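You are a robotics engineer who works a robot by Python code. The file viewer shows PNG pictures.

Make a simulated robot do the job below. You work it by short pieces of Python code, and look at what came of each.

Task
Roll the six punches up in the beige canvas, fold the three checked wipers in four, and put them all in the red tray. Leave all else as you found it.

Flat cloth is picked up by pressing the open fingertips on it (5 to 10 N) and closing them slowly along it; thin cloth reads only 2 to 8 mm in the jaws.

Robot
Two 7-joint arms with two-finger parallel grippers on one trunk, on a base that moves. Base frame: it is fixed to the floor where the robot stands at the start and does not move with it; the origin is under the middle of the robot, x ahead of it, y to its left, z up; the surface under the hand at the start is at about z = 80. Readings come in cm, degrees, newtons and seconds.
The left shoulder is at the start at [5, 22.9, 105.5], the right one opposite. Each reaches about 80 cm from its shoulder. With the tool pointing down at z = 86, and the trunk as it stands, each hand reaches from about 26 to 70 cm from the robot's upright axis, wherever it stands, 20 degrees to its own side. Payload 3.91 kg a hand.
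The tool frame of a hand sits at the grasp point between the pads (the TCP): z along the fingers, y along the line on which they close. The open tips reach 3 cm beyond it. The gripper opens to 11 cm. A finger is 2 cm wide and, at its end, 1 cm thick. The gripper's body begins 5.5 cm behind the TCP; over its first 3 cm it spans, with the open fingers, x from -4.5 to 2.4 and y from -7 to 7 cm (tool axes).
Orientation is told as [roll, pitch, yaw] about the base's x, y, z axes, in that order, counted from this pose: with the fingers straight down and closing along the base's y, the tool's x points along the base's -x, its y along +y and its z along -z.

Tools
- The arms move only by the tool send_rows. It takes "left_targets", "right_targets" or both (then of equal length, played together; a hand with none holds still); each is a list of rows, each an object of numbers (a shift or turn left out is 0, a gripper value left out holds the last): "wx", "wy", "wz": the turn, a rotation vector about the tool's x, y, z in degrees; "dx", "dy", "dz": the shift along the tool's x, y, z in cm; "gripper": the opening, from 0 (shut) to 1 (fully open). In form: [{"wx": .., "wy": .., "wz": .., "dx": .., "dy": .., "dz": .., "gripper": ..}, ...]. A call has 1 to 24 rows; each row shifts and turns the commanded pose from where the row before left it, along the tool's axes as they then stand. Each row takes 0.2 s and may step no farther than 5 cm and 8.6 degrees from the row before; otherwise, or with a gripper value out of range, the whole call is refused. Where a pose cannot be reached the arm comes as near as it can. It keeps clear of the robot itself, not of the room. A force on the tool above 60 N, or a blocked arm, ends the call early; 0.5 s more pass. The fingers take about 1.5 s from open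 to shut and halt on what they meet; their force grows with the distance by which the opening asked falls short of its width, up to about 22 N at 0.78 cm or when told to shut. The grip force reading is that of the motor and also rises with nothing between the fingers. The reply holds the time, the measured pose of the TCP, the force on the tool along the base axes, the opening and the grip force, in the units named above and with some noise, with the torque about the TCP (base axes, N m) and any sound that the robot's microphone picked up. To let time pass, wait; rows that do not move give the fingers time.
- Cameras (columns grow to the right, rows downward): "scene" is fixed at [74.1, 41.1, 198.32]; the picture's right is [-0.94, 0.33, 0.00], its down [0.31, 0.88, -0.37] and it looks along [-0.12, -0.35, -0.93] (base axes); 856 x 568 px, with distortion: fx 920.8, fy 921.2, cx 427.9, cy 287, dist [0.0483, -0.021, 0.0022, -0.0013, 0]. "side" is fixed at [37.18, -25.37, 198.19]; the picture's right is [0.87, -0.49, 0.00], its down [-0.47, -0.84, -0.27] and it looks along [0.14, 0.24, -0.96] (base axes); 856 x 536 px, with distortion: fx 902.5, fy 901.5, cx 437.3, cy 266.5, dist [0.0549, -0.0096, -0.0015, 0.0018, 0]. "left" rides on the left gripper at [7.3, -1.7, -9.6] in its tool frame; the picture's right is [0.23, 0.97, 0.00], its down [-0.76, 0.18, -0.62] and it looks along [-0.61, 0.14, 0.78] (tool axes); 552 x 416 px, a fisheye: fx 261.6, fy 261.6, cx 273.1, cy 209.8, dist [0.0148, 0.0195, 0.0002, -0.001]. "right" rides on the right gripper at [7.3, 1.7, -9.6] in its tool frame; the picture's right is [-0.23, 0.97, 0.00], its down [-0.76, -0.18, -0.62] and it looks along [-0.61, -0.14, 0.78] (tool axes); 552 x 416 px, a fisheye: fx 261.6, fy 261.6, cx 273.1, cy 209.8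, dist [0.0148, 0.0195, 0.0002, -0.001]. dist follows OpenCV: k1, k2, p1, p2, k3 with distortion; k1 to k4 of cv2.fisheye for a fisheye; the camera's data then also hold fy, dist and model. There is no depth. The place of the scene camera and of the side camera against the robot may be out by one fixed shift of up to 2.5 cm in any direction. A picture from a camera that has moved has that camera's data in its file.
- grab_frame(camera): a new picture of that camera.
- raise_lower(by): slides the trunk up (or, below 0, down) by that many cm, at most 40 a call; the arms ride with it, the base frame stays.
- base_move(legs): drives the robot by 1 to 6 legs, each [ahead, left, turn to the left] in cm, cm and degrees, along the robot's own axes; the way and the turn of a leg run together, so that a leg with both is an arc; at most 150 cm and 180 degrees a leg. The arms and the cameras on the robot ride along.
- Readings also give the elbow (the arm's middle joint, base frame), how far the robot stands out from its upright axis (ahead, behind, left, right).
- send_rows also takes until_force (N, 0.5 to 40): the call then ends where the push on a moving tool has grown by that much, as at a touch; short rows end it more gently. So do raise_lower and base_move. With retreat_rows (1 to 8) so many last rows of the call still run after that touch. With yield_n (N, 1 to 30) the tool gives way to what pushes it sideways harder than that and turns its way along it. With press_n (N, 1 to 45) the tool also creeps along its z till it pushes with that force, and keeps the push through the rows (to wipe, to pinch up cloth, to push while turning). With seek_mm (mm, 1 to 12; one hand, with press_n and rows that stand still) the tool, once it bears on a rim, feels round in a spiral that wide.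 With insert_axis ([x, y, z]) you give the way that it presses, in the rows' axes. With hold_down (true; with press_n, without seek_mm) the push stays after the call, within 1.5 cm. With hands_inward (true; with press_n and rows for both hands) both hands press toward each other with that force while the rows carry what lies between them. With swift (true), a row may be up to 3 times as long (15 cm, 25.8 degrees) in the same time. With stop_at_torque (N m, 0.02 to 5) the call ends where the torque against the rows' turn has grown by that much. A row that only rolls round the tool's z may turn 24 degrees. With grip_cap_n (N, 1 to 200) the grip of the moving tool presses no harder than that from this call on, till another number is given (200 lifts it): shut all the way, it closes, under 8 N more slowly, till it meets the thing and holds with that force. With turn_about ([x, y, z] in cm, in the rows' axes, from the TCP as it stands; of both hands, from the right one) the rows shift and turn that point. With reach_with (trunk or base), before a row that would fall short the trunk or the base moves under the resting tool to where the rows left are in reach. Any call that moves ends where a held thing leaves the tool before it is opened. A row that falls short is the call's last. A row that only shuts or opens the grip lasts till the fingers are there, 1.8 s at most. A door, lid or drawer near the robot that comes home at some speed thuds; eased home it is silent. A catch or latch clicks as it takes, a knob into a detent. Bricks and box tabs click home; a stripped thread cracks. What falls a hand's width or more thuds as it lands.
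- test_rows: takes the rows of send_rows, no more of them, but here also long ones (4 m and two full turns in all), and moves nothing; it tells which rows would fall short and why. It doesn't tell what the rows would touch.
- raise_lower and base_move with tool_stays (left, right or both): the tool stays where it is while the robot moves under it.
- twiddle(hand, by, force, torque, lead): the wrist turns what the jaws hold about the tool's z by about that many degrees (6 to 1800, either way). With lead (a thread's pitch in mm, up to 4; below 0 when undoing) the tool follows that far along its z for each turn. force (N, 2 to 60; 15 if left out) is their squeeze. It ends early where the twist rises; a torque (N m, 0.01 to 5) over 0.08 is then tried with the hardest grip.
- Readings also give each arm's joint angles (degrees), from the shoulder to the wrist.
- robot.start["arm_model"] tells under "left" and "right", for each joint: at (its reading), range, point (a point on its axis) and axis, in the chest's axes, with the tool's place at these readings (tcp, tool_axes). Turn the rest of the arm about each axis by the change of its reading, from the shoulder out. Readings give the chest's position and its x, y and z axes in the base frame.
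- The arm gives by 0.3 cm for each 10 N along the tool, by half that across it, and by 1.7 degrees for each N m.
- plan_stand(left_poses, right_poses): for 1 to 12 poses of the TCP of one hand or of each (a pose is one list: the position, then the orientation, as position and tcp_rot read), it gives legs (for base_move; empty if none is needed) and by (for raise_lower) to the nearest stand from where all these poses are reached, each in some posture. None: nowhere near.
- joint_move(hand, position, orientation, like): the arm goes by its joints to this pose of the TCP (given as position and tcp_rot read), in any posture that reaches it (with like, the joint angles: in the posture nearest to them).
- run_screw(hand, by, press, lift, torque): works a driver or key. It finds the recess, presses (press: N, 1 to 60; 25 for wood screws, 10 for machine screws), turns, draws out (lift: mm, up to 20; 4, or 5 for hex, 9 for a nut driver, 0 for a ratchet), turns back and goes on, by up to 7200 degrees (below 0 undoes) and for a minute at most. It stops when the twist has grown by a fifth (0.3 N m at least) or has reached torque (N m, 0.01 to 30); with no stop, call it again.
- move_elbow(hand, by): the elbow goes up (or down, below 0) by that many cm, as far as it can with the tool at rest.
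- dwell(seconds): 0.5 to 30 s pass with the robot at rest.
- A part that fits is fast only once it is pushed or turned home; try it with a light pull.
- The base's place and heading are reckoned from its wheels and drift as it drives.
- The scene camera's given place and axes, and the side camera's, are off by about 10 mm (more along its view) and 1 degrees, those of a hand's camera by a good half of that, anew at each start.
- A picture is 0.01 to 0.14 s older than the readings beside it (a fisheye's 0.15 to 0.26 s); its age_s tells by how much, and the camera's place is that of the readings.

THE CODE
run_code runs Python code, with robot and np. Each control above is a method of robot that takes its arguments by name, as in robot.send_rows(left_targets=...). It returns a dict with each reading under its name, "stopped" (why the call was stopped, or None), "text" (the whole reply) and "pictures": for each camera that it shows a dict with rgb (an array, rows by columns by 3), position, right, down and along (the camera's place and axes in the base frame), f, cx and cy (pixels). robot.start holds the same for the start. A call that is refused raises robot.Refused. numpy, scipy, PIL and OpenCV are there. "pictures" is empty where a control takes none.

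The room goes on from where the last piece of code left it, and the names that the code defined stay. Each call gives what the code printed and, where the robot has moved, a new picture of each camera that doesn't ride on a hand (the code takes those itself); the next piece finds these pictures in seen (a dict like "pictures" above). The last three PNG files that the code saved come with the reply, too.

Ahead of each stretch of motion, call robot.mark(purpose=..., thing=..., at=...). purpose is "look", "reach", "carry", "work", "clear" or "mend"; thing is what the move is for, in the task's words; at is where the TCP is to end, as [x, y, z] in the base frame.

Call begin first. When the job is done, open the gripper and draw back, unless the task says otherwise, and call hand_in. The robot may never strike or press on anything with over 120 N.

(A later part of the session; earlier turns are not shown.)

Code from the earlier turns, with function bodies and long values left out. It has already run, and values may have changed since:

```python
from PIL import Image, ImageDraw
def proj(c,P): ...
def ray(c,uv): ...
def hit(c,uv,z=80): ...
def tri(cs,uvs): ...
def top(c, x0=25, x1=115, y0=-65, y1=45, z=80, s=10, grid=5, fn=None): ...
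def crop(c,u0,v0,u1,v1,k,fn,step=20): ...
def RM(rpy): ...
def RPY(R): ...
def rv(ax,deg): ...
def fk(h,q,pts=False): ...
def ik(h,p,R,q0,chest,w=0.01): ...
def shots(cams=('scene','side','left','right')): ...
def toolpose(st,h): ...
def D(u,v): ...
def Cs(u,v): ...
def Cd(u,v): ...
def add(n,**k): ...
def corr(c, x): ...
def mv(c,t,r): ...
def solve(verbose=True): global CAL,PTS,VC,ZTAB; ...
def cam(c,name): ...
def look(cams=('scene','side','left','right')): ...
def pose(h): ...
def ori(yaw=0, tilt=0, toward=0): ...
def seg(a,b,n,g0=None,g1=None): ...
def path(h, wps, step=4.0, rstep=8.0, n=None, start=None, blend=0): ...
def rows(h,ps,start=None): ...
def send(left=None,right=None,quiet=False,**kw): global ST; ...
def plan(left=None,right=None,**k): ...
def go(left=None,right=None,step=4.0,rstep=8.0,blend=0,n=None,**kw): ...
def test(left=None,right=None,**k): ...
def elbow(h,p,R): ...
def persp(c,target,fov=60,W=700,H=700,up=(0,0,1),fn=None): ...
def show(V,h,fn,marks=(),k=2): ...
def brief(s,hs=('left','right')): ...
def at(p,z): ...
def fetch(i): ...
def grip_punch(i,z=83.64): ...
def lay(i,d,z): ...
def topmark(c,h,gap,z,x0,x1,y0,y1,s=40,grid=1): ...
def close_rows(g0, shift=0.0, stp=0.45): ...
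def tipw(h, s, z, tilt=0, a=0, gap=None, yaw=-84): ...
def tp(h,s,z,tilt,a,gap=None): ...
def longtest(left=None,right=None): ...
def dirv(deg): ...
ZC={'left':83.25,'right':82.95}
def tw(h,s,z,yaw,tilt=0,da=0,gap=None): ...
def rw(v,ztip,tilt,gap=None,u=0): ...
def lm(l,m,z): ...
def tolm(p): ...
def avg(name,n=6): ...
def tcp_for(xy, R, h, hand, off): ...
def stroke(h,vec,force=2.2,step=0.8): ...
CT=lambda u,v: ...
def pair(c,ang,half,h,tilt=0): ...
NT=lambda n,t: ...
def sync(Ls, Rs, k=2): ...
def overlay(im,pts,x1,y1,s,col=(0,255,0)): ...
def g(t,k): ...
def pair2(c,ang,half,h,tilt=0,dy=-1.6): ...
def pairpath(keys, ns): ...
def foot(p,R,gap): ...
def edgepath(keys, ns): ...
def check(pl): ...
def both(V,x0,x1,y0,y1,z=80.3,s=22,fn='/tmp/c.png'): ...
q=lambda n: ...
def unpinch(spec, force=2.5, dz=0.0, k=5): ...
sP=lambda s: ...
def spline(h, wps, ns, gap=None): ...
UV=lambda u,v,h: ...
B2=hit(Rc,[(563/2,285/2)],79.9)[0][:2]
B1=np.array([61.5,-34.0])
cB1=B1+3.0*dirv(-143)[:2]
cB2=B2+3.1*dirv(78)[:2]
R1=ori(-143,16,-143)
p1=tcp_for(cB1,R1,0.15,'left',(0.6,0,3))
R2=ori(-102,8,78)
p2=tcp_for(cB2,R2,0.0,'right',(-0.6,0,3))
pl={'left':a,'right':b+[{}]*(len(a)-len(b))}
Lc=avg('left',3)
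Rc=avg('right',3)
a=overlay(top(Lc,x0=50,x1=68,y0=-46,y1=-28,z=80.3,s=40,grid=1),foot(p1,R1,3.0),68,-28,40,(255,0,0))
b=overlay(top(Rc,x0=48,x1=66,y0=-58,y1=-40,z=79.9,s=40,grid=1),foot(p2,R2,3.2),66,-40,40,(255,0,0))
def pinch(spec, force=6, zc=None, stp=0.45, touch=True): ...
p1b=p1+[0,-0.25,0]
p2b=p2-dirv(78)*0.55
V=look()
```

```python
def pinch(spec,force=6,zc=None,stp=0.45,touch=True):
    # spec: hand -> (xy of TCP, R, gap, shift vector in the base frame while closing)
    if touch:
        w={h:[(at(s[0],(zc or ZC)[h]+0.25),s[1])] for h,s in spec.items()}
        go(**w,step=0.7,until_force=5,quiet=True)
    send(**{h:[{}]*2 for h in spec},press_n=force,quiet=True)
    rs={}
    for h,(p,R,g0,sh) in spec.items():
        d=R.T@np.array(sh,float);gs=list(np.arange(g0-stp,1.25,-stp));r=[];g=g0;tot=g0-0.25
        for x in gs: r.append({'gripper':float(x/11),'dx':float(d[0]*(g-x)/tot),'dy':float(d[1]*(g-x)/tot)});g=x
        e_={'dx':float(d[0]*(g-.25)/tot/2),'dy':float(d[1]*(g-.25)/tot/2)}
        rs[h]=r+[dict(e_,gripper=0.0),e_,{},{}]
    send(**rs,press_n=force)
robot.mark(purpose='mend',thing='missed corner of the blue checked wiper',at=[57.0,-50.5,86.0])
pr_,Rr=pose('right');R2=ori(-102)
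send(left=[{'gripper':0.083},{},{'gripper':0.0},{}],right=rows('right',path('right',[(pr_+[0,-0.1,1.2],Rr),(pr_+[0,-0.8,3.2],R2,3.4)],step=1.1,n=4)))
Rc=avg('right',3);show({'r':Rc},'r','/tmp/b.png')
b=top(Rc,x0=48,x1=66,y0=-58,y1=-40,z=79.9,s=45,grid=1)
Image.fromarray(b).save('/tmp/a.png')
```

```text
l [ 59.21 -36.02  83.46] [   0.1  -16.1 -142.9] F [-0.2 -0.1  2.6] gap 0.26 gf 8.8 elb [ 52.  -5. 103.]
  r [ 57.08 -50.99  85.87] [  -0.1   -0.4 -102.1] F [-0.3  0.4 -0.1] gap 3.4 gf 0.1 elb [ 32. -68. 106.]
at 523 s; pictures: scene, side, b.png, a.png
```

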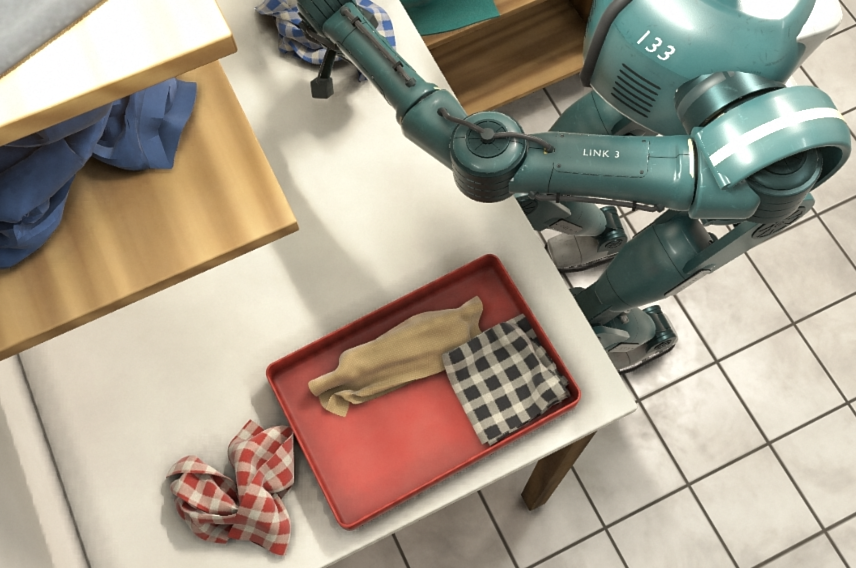

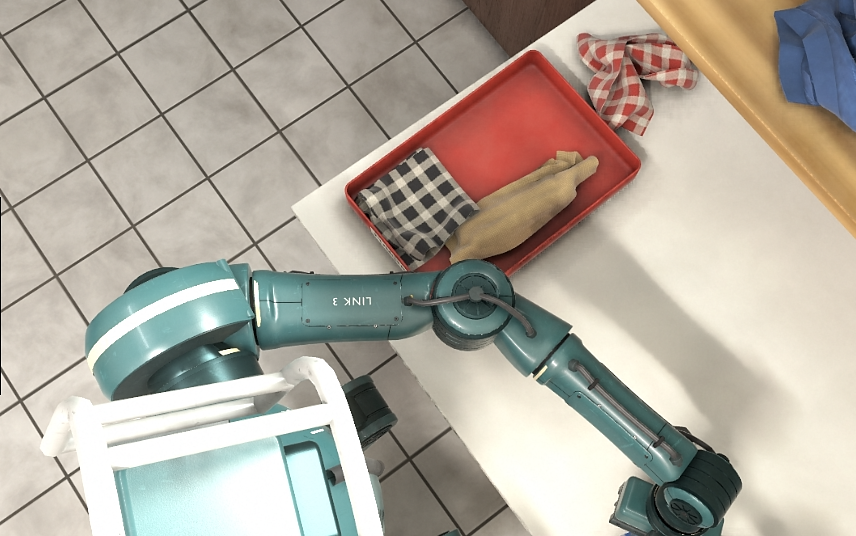

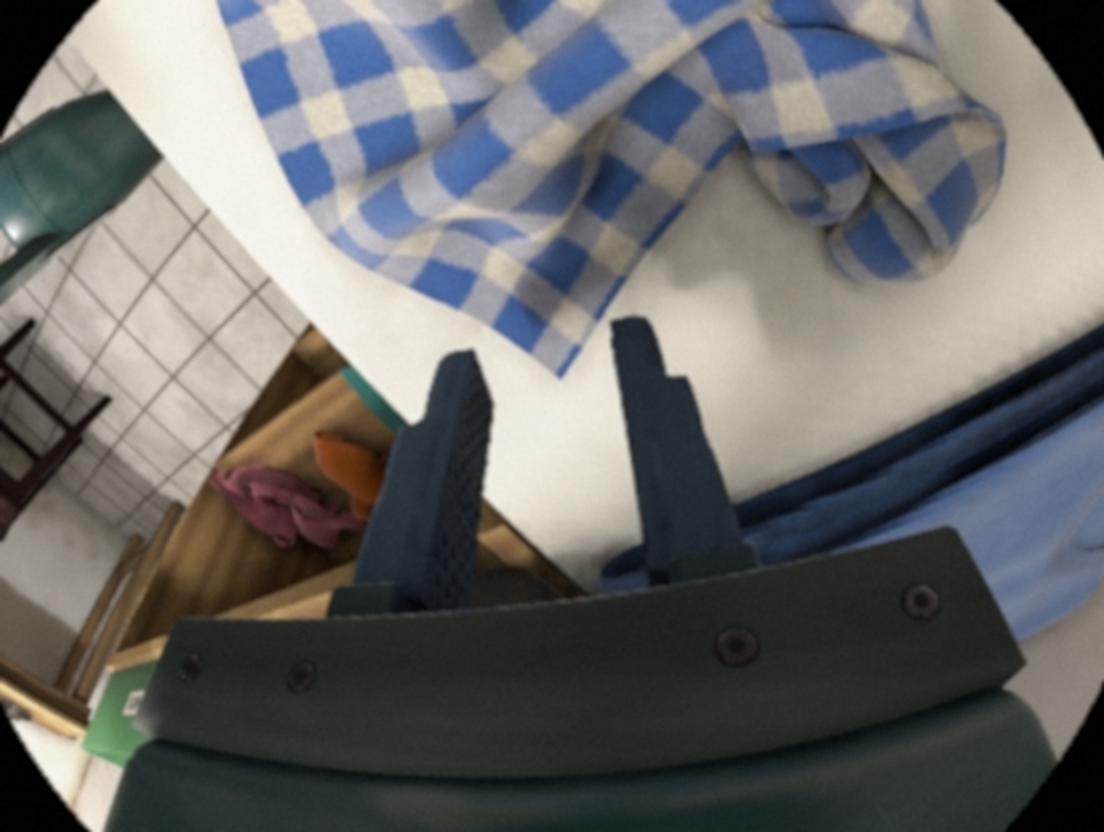

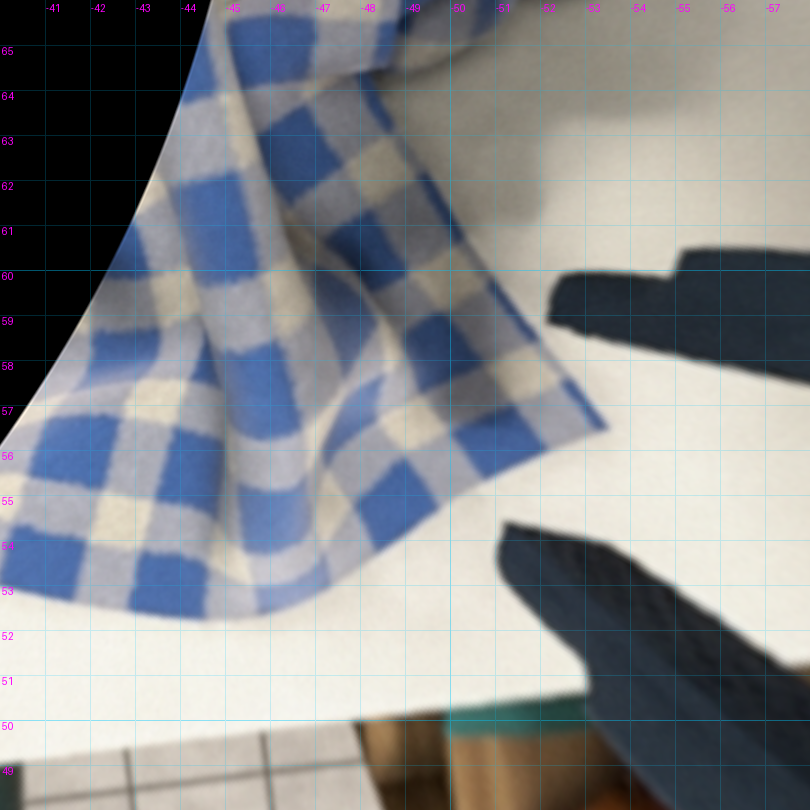

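```python
cB2=np.array([57.3,-49.8]);R2=ori(-103)
robot.mark(purpose='reach',thing='second corner of the blue checked wiper',at=[57.3,-49.8,82.9])
go(right=[(at(cB2,84.4),R2,3.7)],step=1.2,quiet=True)
pinch({'right':(cB2,R2,3.7,[0,0,0])},force=7)
V=look();show(V,'right','/tmp/b.png')
```

```text
r [ 57.37 -49.83  82.91] [   0.1    0.2 -103. ] F [-1.  -0.1  6.6] gap 0.22 gf 21.9 elb [ 33. -67. 106.]
at 529 s; pictures: scene, side, b.png
```

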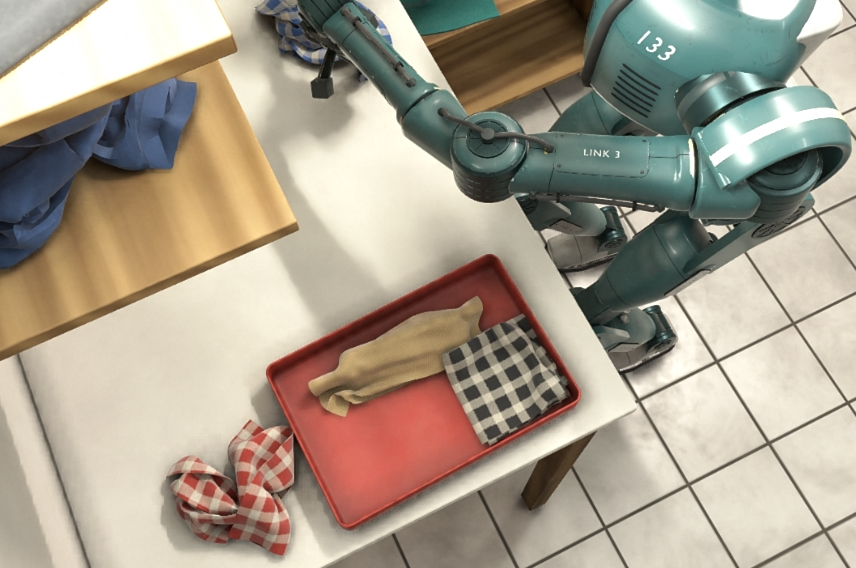

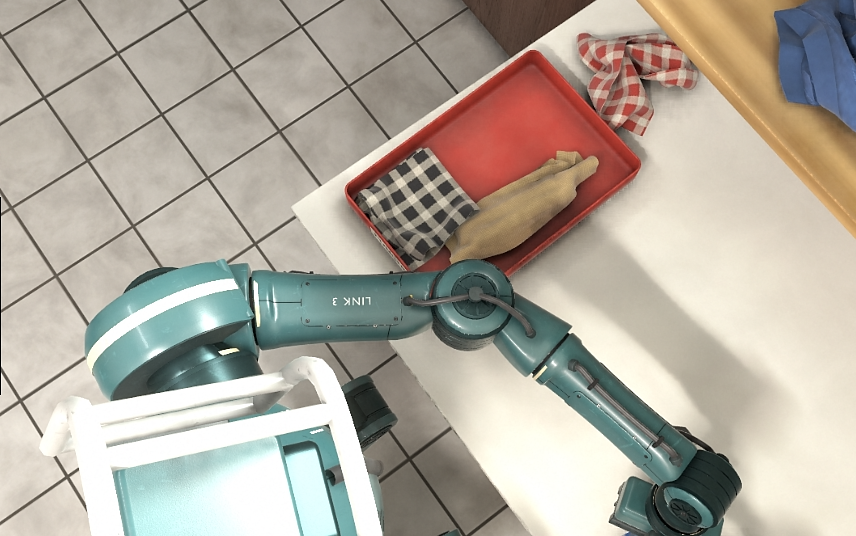

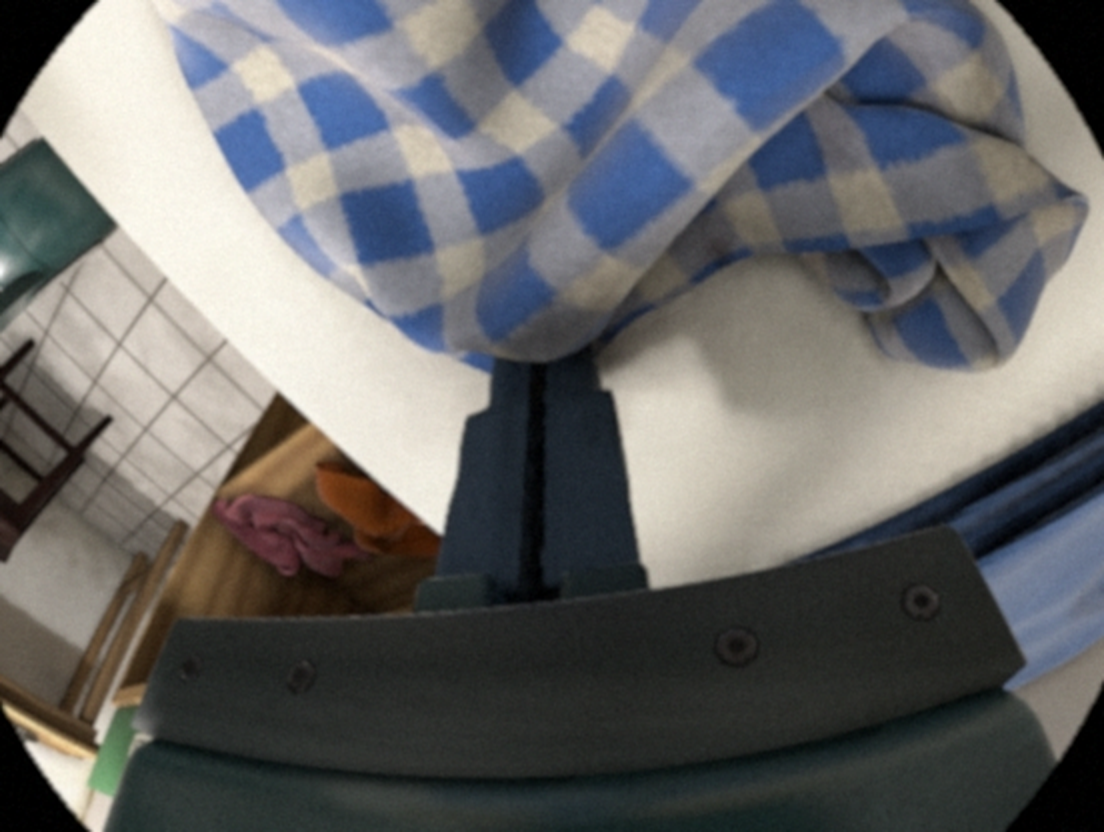

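```python
a=spline('left',[(np.array([58.7,-30,91]),ori(-118,8,-143)),(np.array([56.5,-18,103]),ori(-92)),(np.array([54.5,-9.4,107.8]),ori(-90))],[5,6,6])
b=spline('right',[(np.array([56,-46,90.5]),ori(-103)),(np.array([55,-35.6,102.6]),ori(-96)),(np.array([54.5,-27.4,107.4]),ori(-88))],[5,6,6])
pl={'left':a,'right':b}
if check(pl):
    robot.mark(purpose='work',thing='blue checked wiper: lift it to hang flat',at=[54.5,-27.4,107.4])
    send(**pl)
V=look();show(V,'left','/tmp/b.png');show(V,'right','/tmp/c.png')
a=crop(V['scene'],360,0,500,260,3.6,None);b=crop(V['side'],470,290,660,536,3.8,None)
I=Image.new('RGB',(a.width+b.width,940));I.paste(a,(0,0));I.paste(b,(a.width,0));I.save('/tmp/a.png')
```

```text
every row is in reach
  l [ 56.9  -19.92 101.25] [ -1.2  -1.1 -96.6] F [-0.2 -0.5  0. ] gap 0.26 gf 9.3 elb [ 53.  10. 117.]
  r [ 55.1  -37.37 100.77] [  0.   -0.1 -97.2] F [-0.4  0.4  0.1] gap 0.0 gf 17.4 elb [ 41. -63. 112.]
  ! stopped in row 11 (right hand): the held thing left the tool; the commanded pose is now the measured one ['stopped in row 11 (right hand): the held thing left the tool; the commanded pose is now the measured one']
at 533 s; pictures: scene, side, b.png, c.png, a.png
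```

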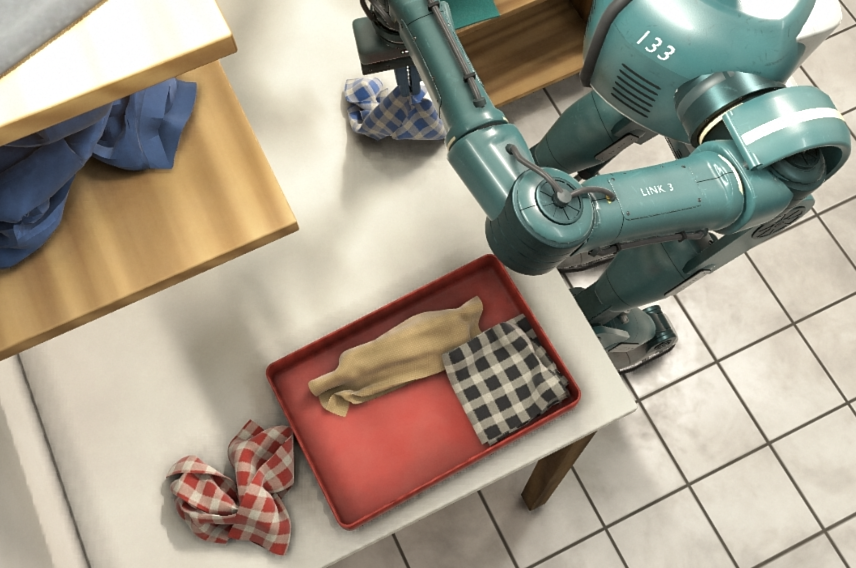

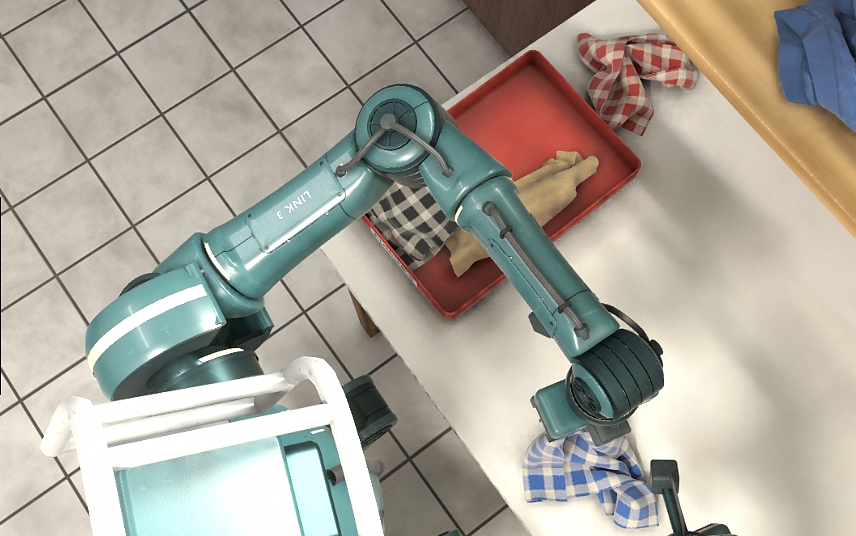

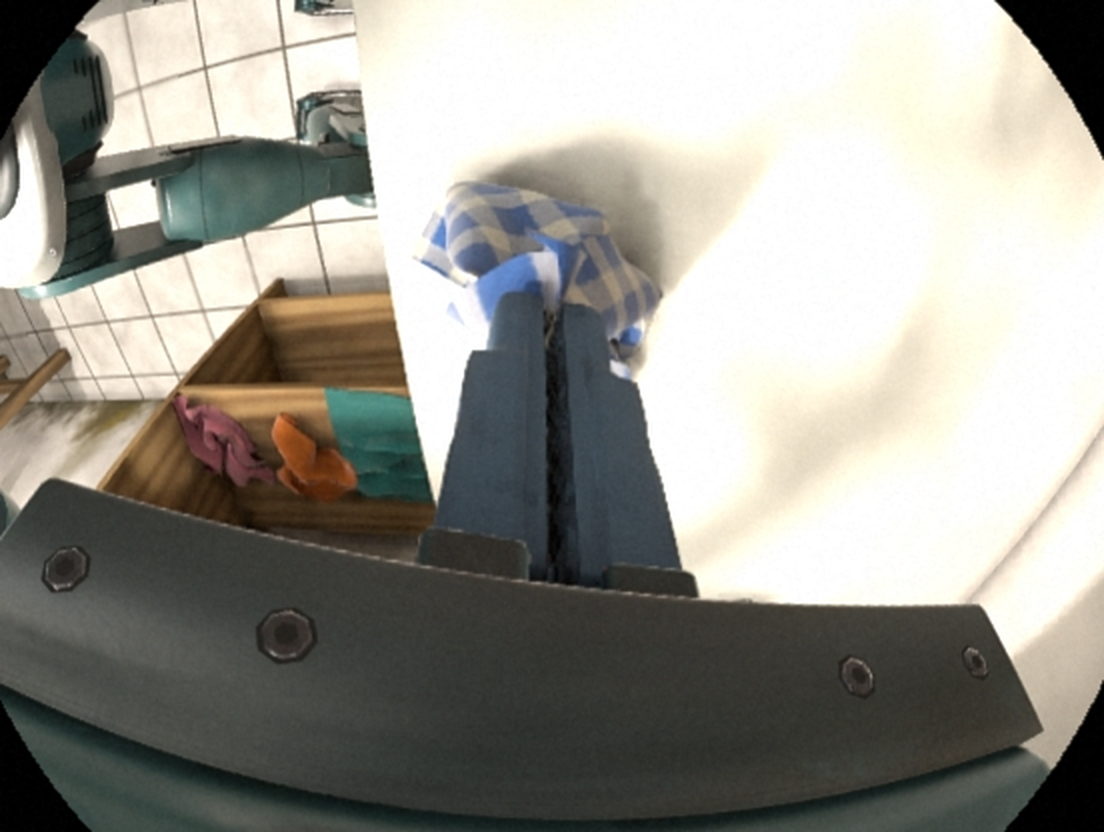

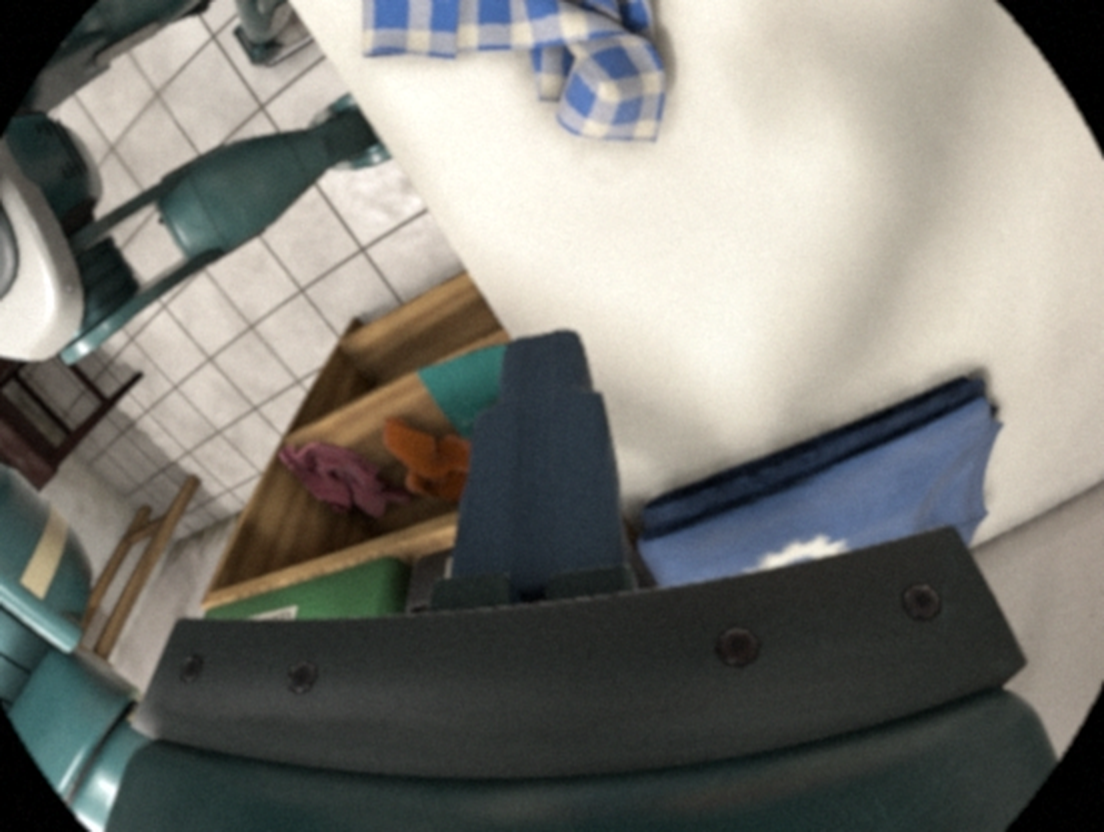

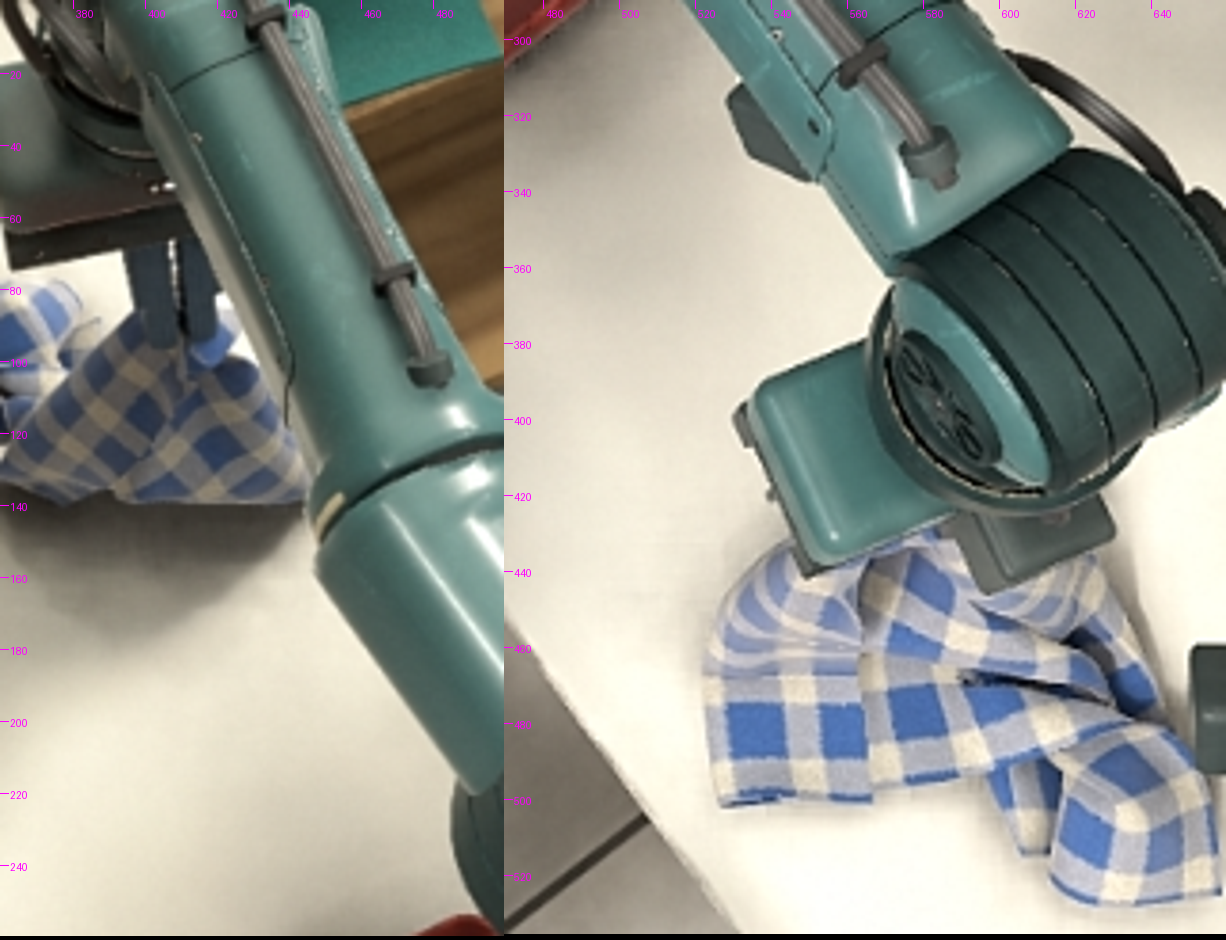

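```python
S=avg('side',6);Rc=avg('right',3);Lc=avg('left',3)
a=top(S,x0=46,x1=68,y0=-38,y1=-16,z=80.3,s=38,grid=2);b=top(Rc,x0=46,x1=68,y0=-38,y1=-16,z=80.1,s=38,grid=2)
Image.fromarray(np.hstack([a,b])).save('/tmp/a.png')
crop(Lc,190,70,350,210,6,'/tmp/b.png');crop(S,510,410,670,536,7,'/tmp/c.png')
```

```text
at 533 s; pictures: a.png, b.png, c.png
```

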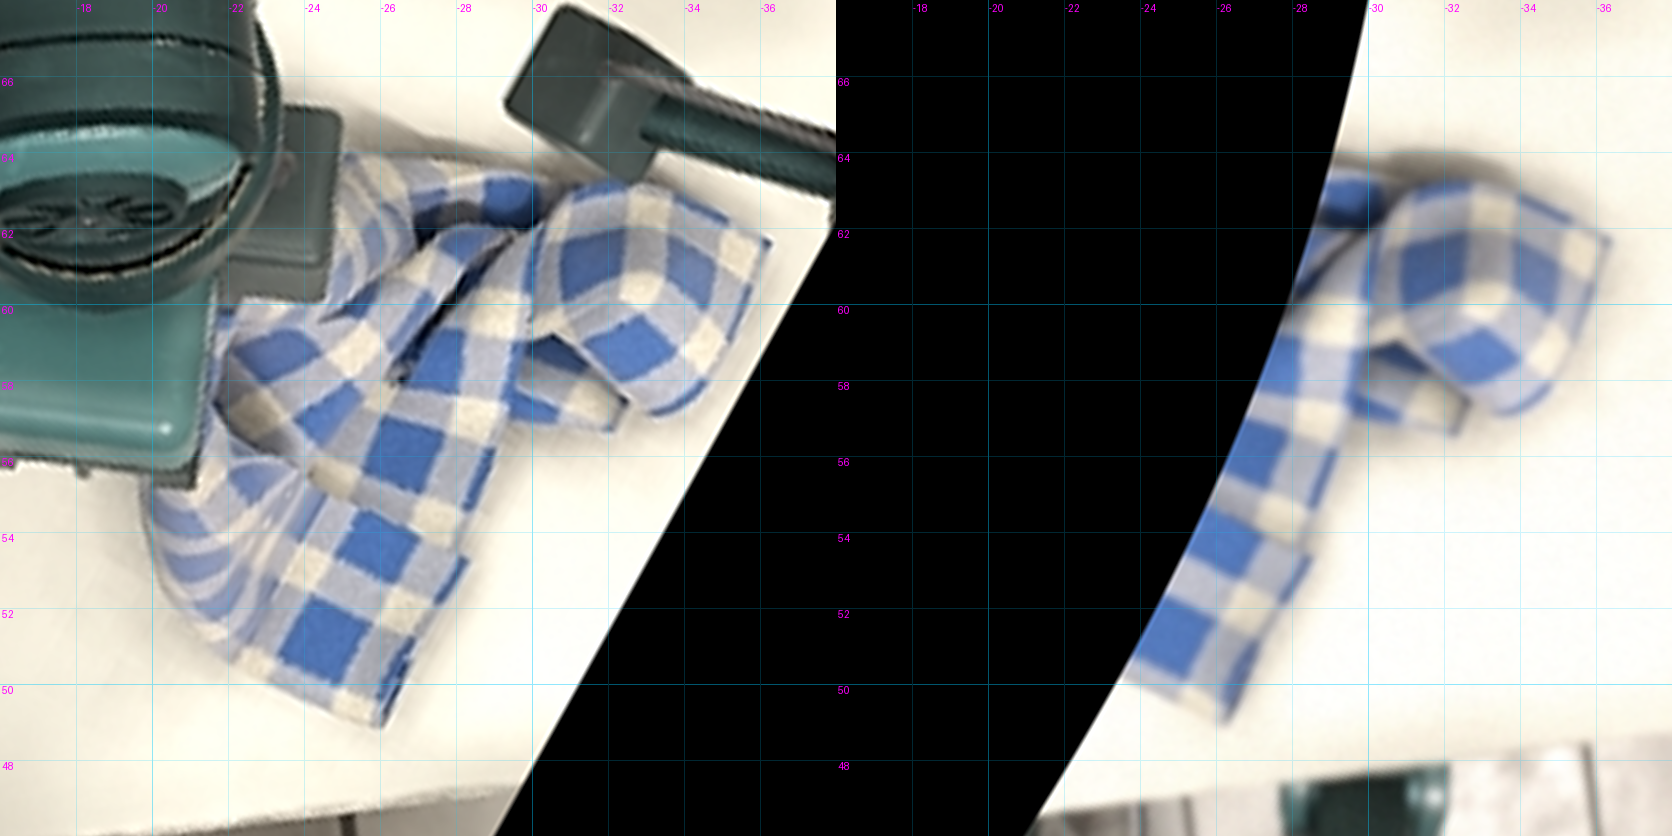

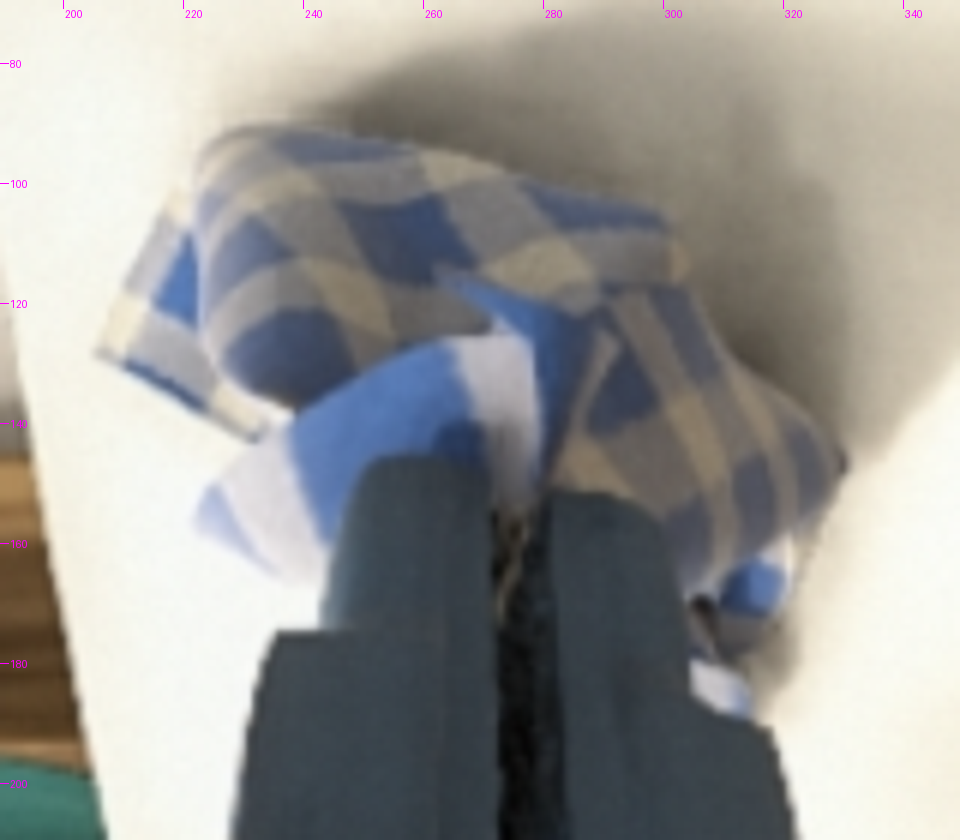

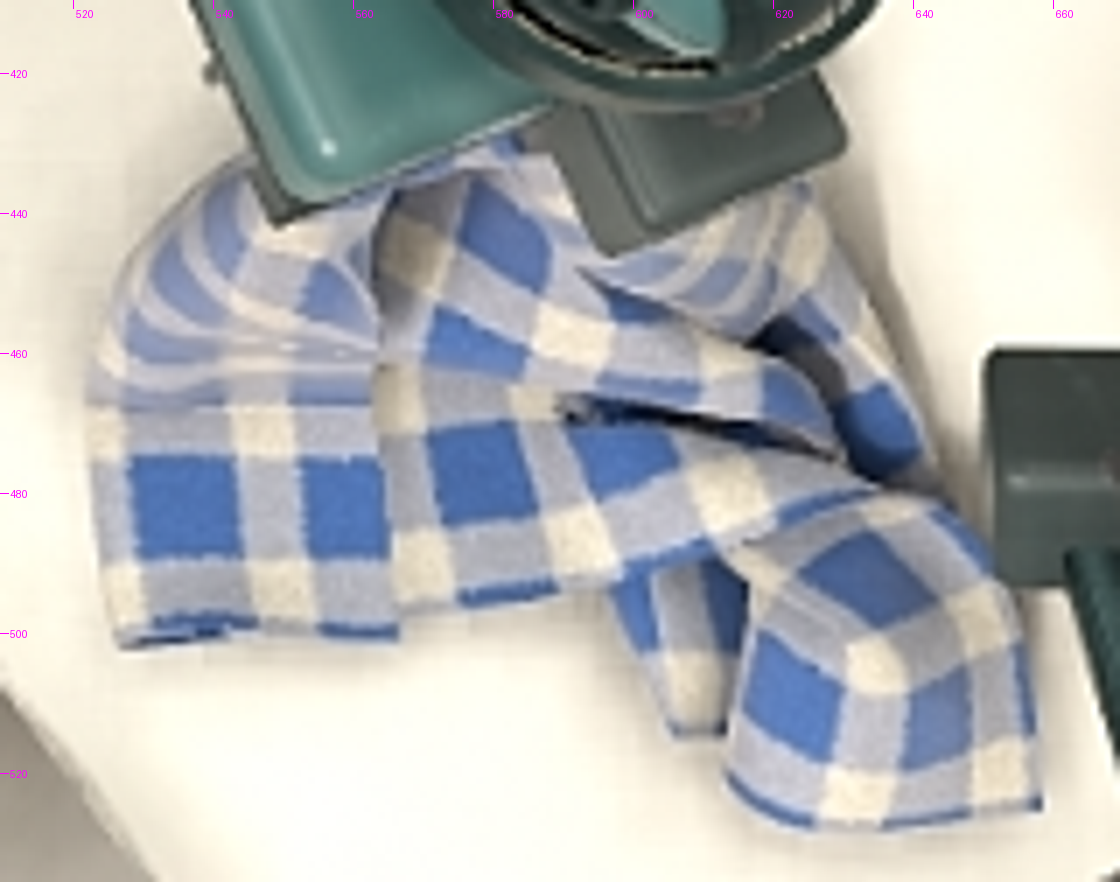

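```python
robot.mark(purpose='mend',thing='blue checked wiper: lift to free the folded corner',at=[57.0,-18.5,110.5])
go(left=[(np.array([57,-18.5,110.5]),ori(-96))],step=2.4)
V=look();show(V,'right','/tmp/c.png');crop(V['left'],170,50,370,230,5,'/tmp/b.png')
a=crop(V['scene'],330,20,480,190,5.5,None);b=crop(V['side'],500,370,670,536,5.5,None)
I=Image.new('RGB',(a.width+b.width,940));I.paste(a,(0,0));I.paste(b,(a.width,0));I.save('/tmp/a.png')
```

```text
l [ 57.04 -18.49 110.51] [  0.1   0.  -96.1] F [-0.3 -0.6  0.1] gap 0.26 gf 9.0 elb [ 50.  10. 122.]
at 535 s; pictures: scene, side, c.png, b.png, a.png
```

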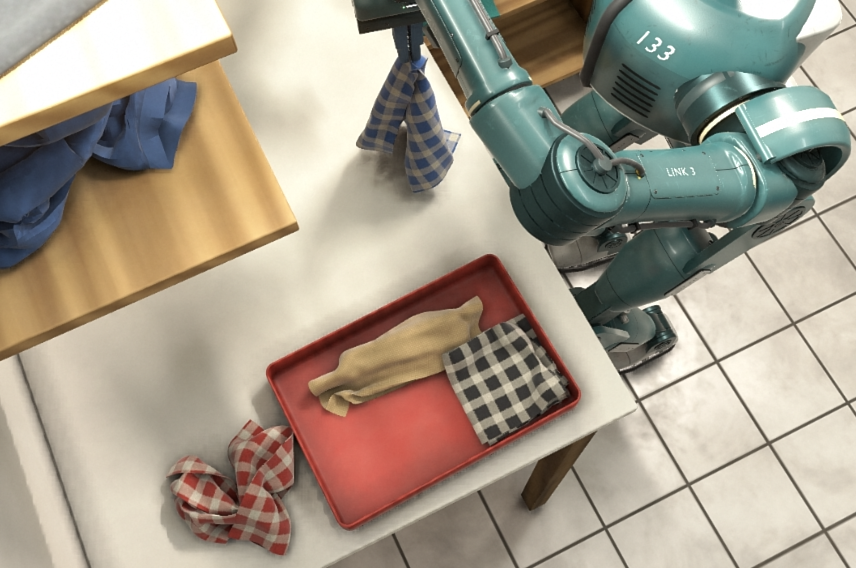

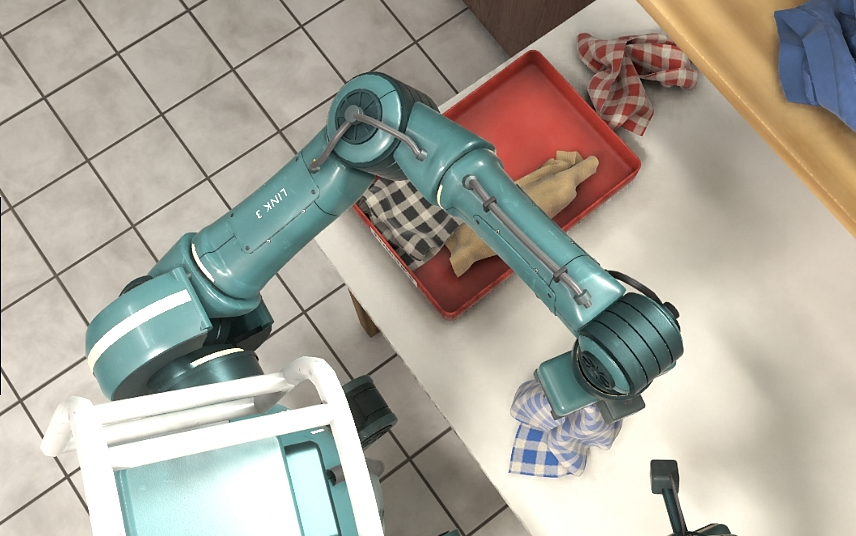

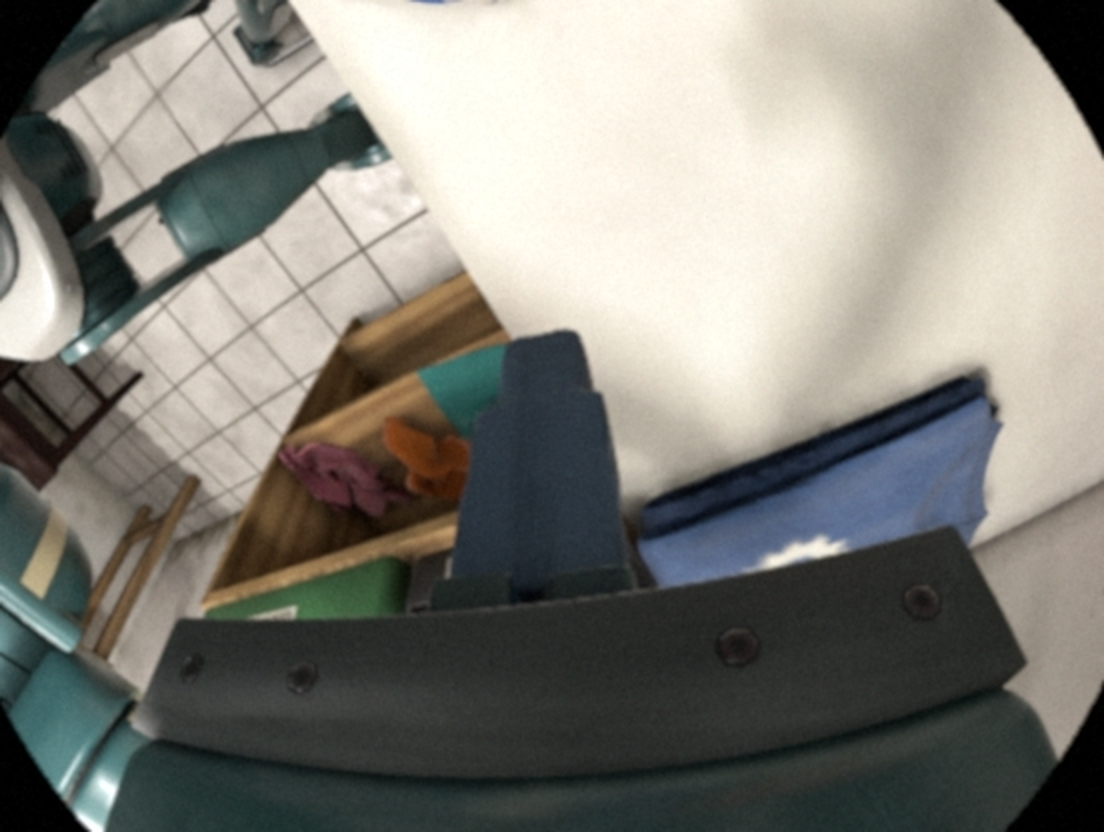

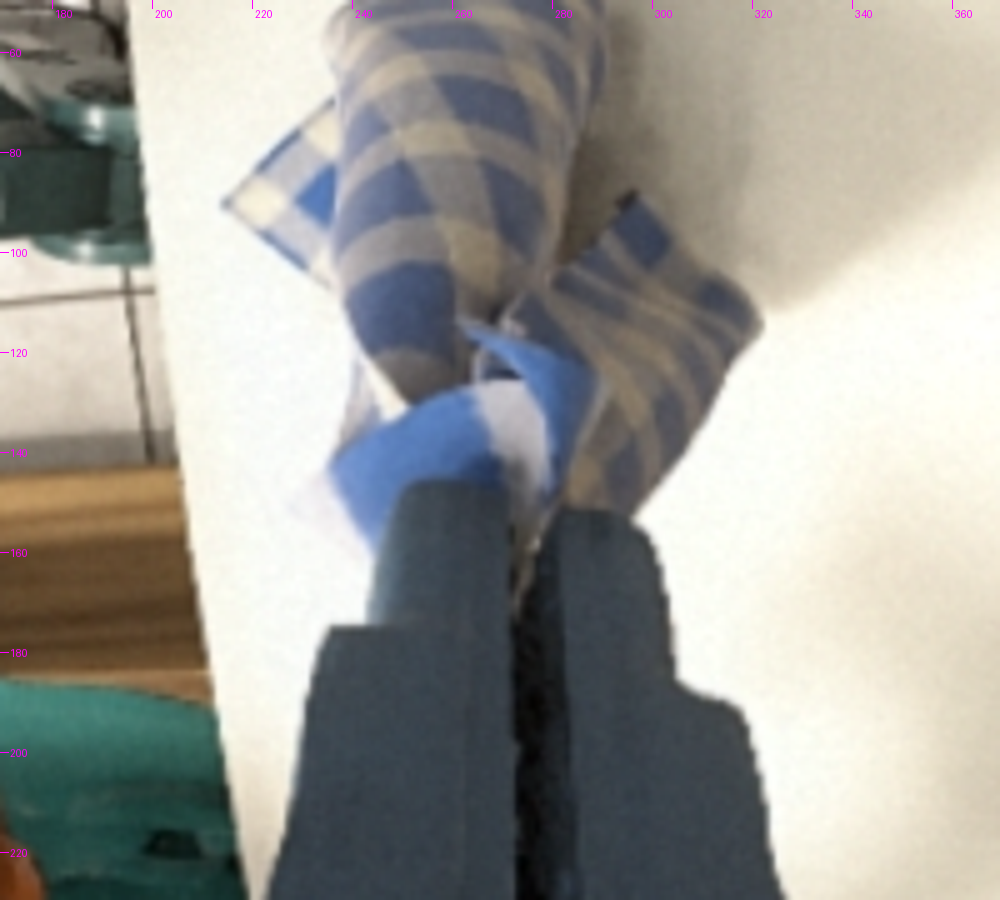

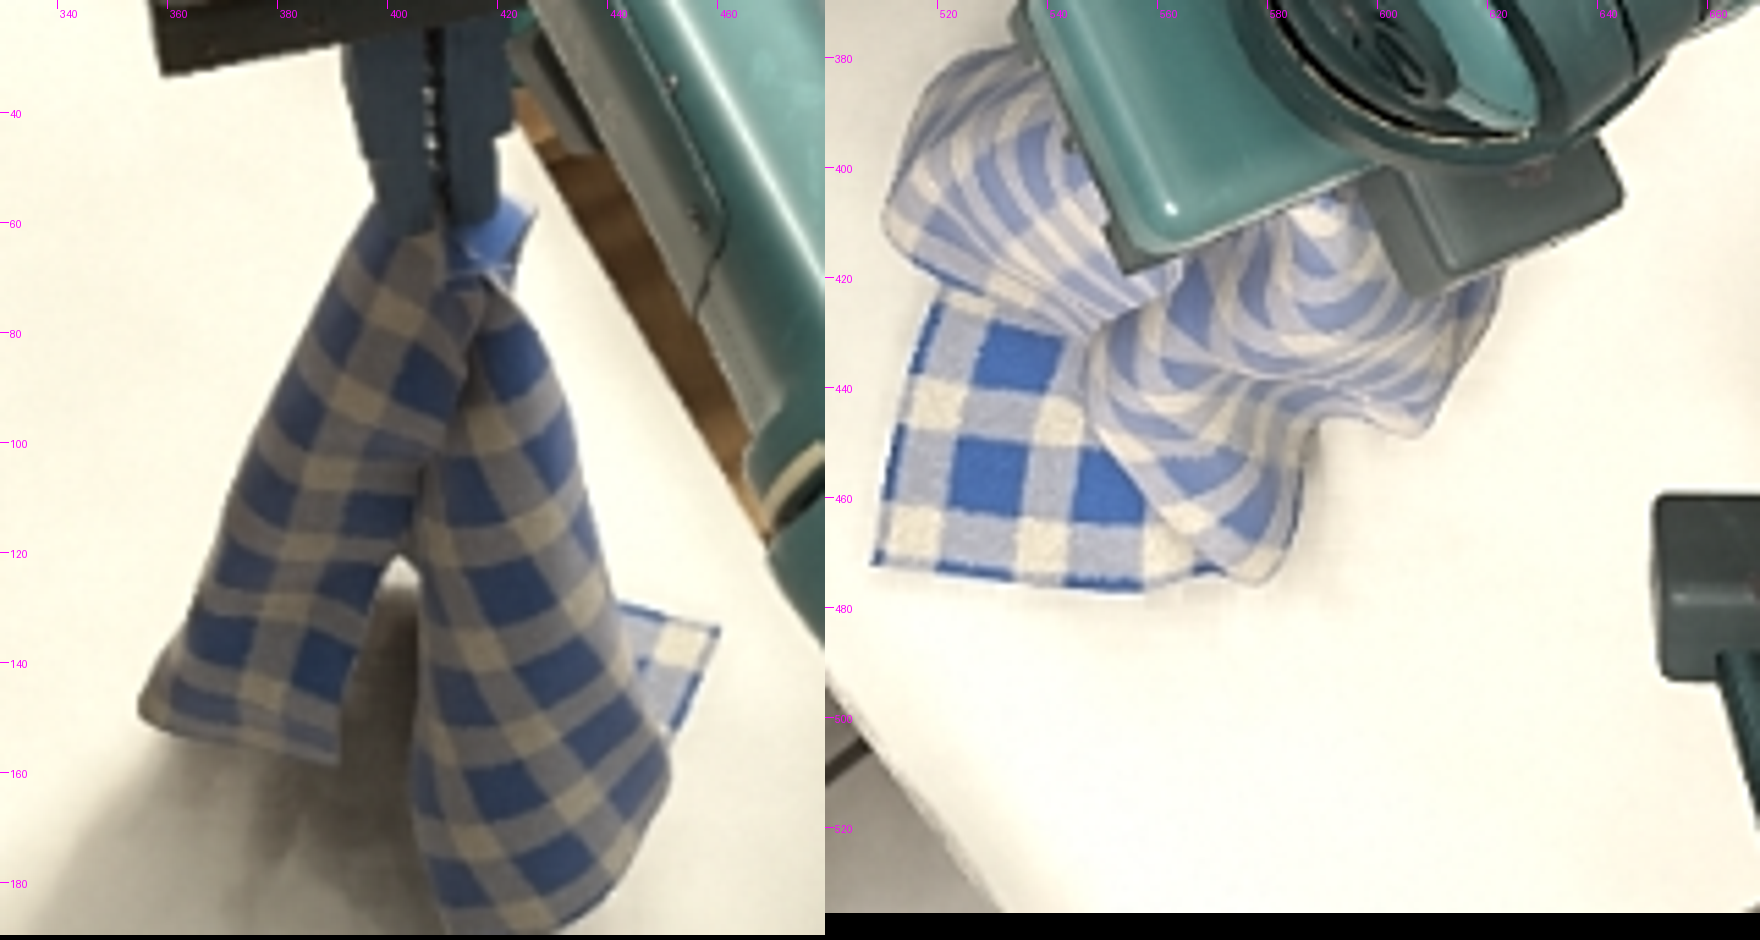

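```python
a=spline('left',[(np.array([53.5,-21,116.5]),ori(-30)),(np.array([51.5,-23,116.5]),ori(38))],[9,9])
b=spline('right',[(np.array([60,-47,95]),ori(-110))],[8],gap=3.6)
pl={'left':a,'right':b+[{}]*(len(a)-len(b))}
if check(pl):
    robot.mark(purpose='mend',thing='blue checked wiper: lay it out to find its corners',at=[76,-6,90])
    send(**pl)
V=look();crop(V['left'],150,30,390,230,4,'/tmp/b.png')
a=crop(V['scene'],350,0,520,170,5.5,None);b=crop(V['side'],470,370,640,536,5.5,None)
I=Image.new('RGB',(a.width+b.width,940));I.paste(a,(0,0));I.paste(b,(a.width,0));I.save('/tmp/a.png')
```

```text
every row is in reach
  l [ 51.48 -22.99 116.54] [-0.1 -0.1 38.1] F [-0.2 -0.4  0. ] gap 0.26 gf 9.0 elb [ 42.   5. 131.]
  r [ 59.97 -46.96  94.99] [   0.    -0.1 -110.1] F [-0.2  0.4  0.2] gap 3.59 gf 0.0 elb [ 37. -66. 108.]
at 541 s; pictures: scene, side, b.png, a.png
```

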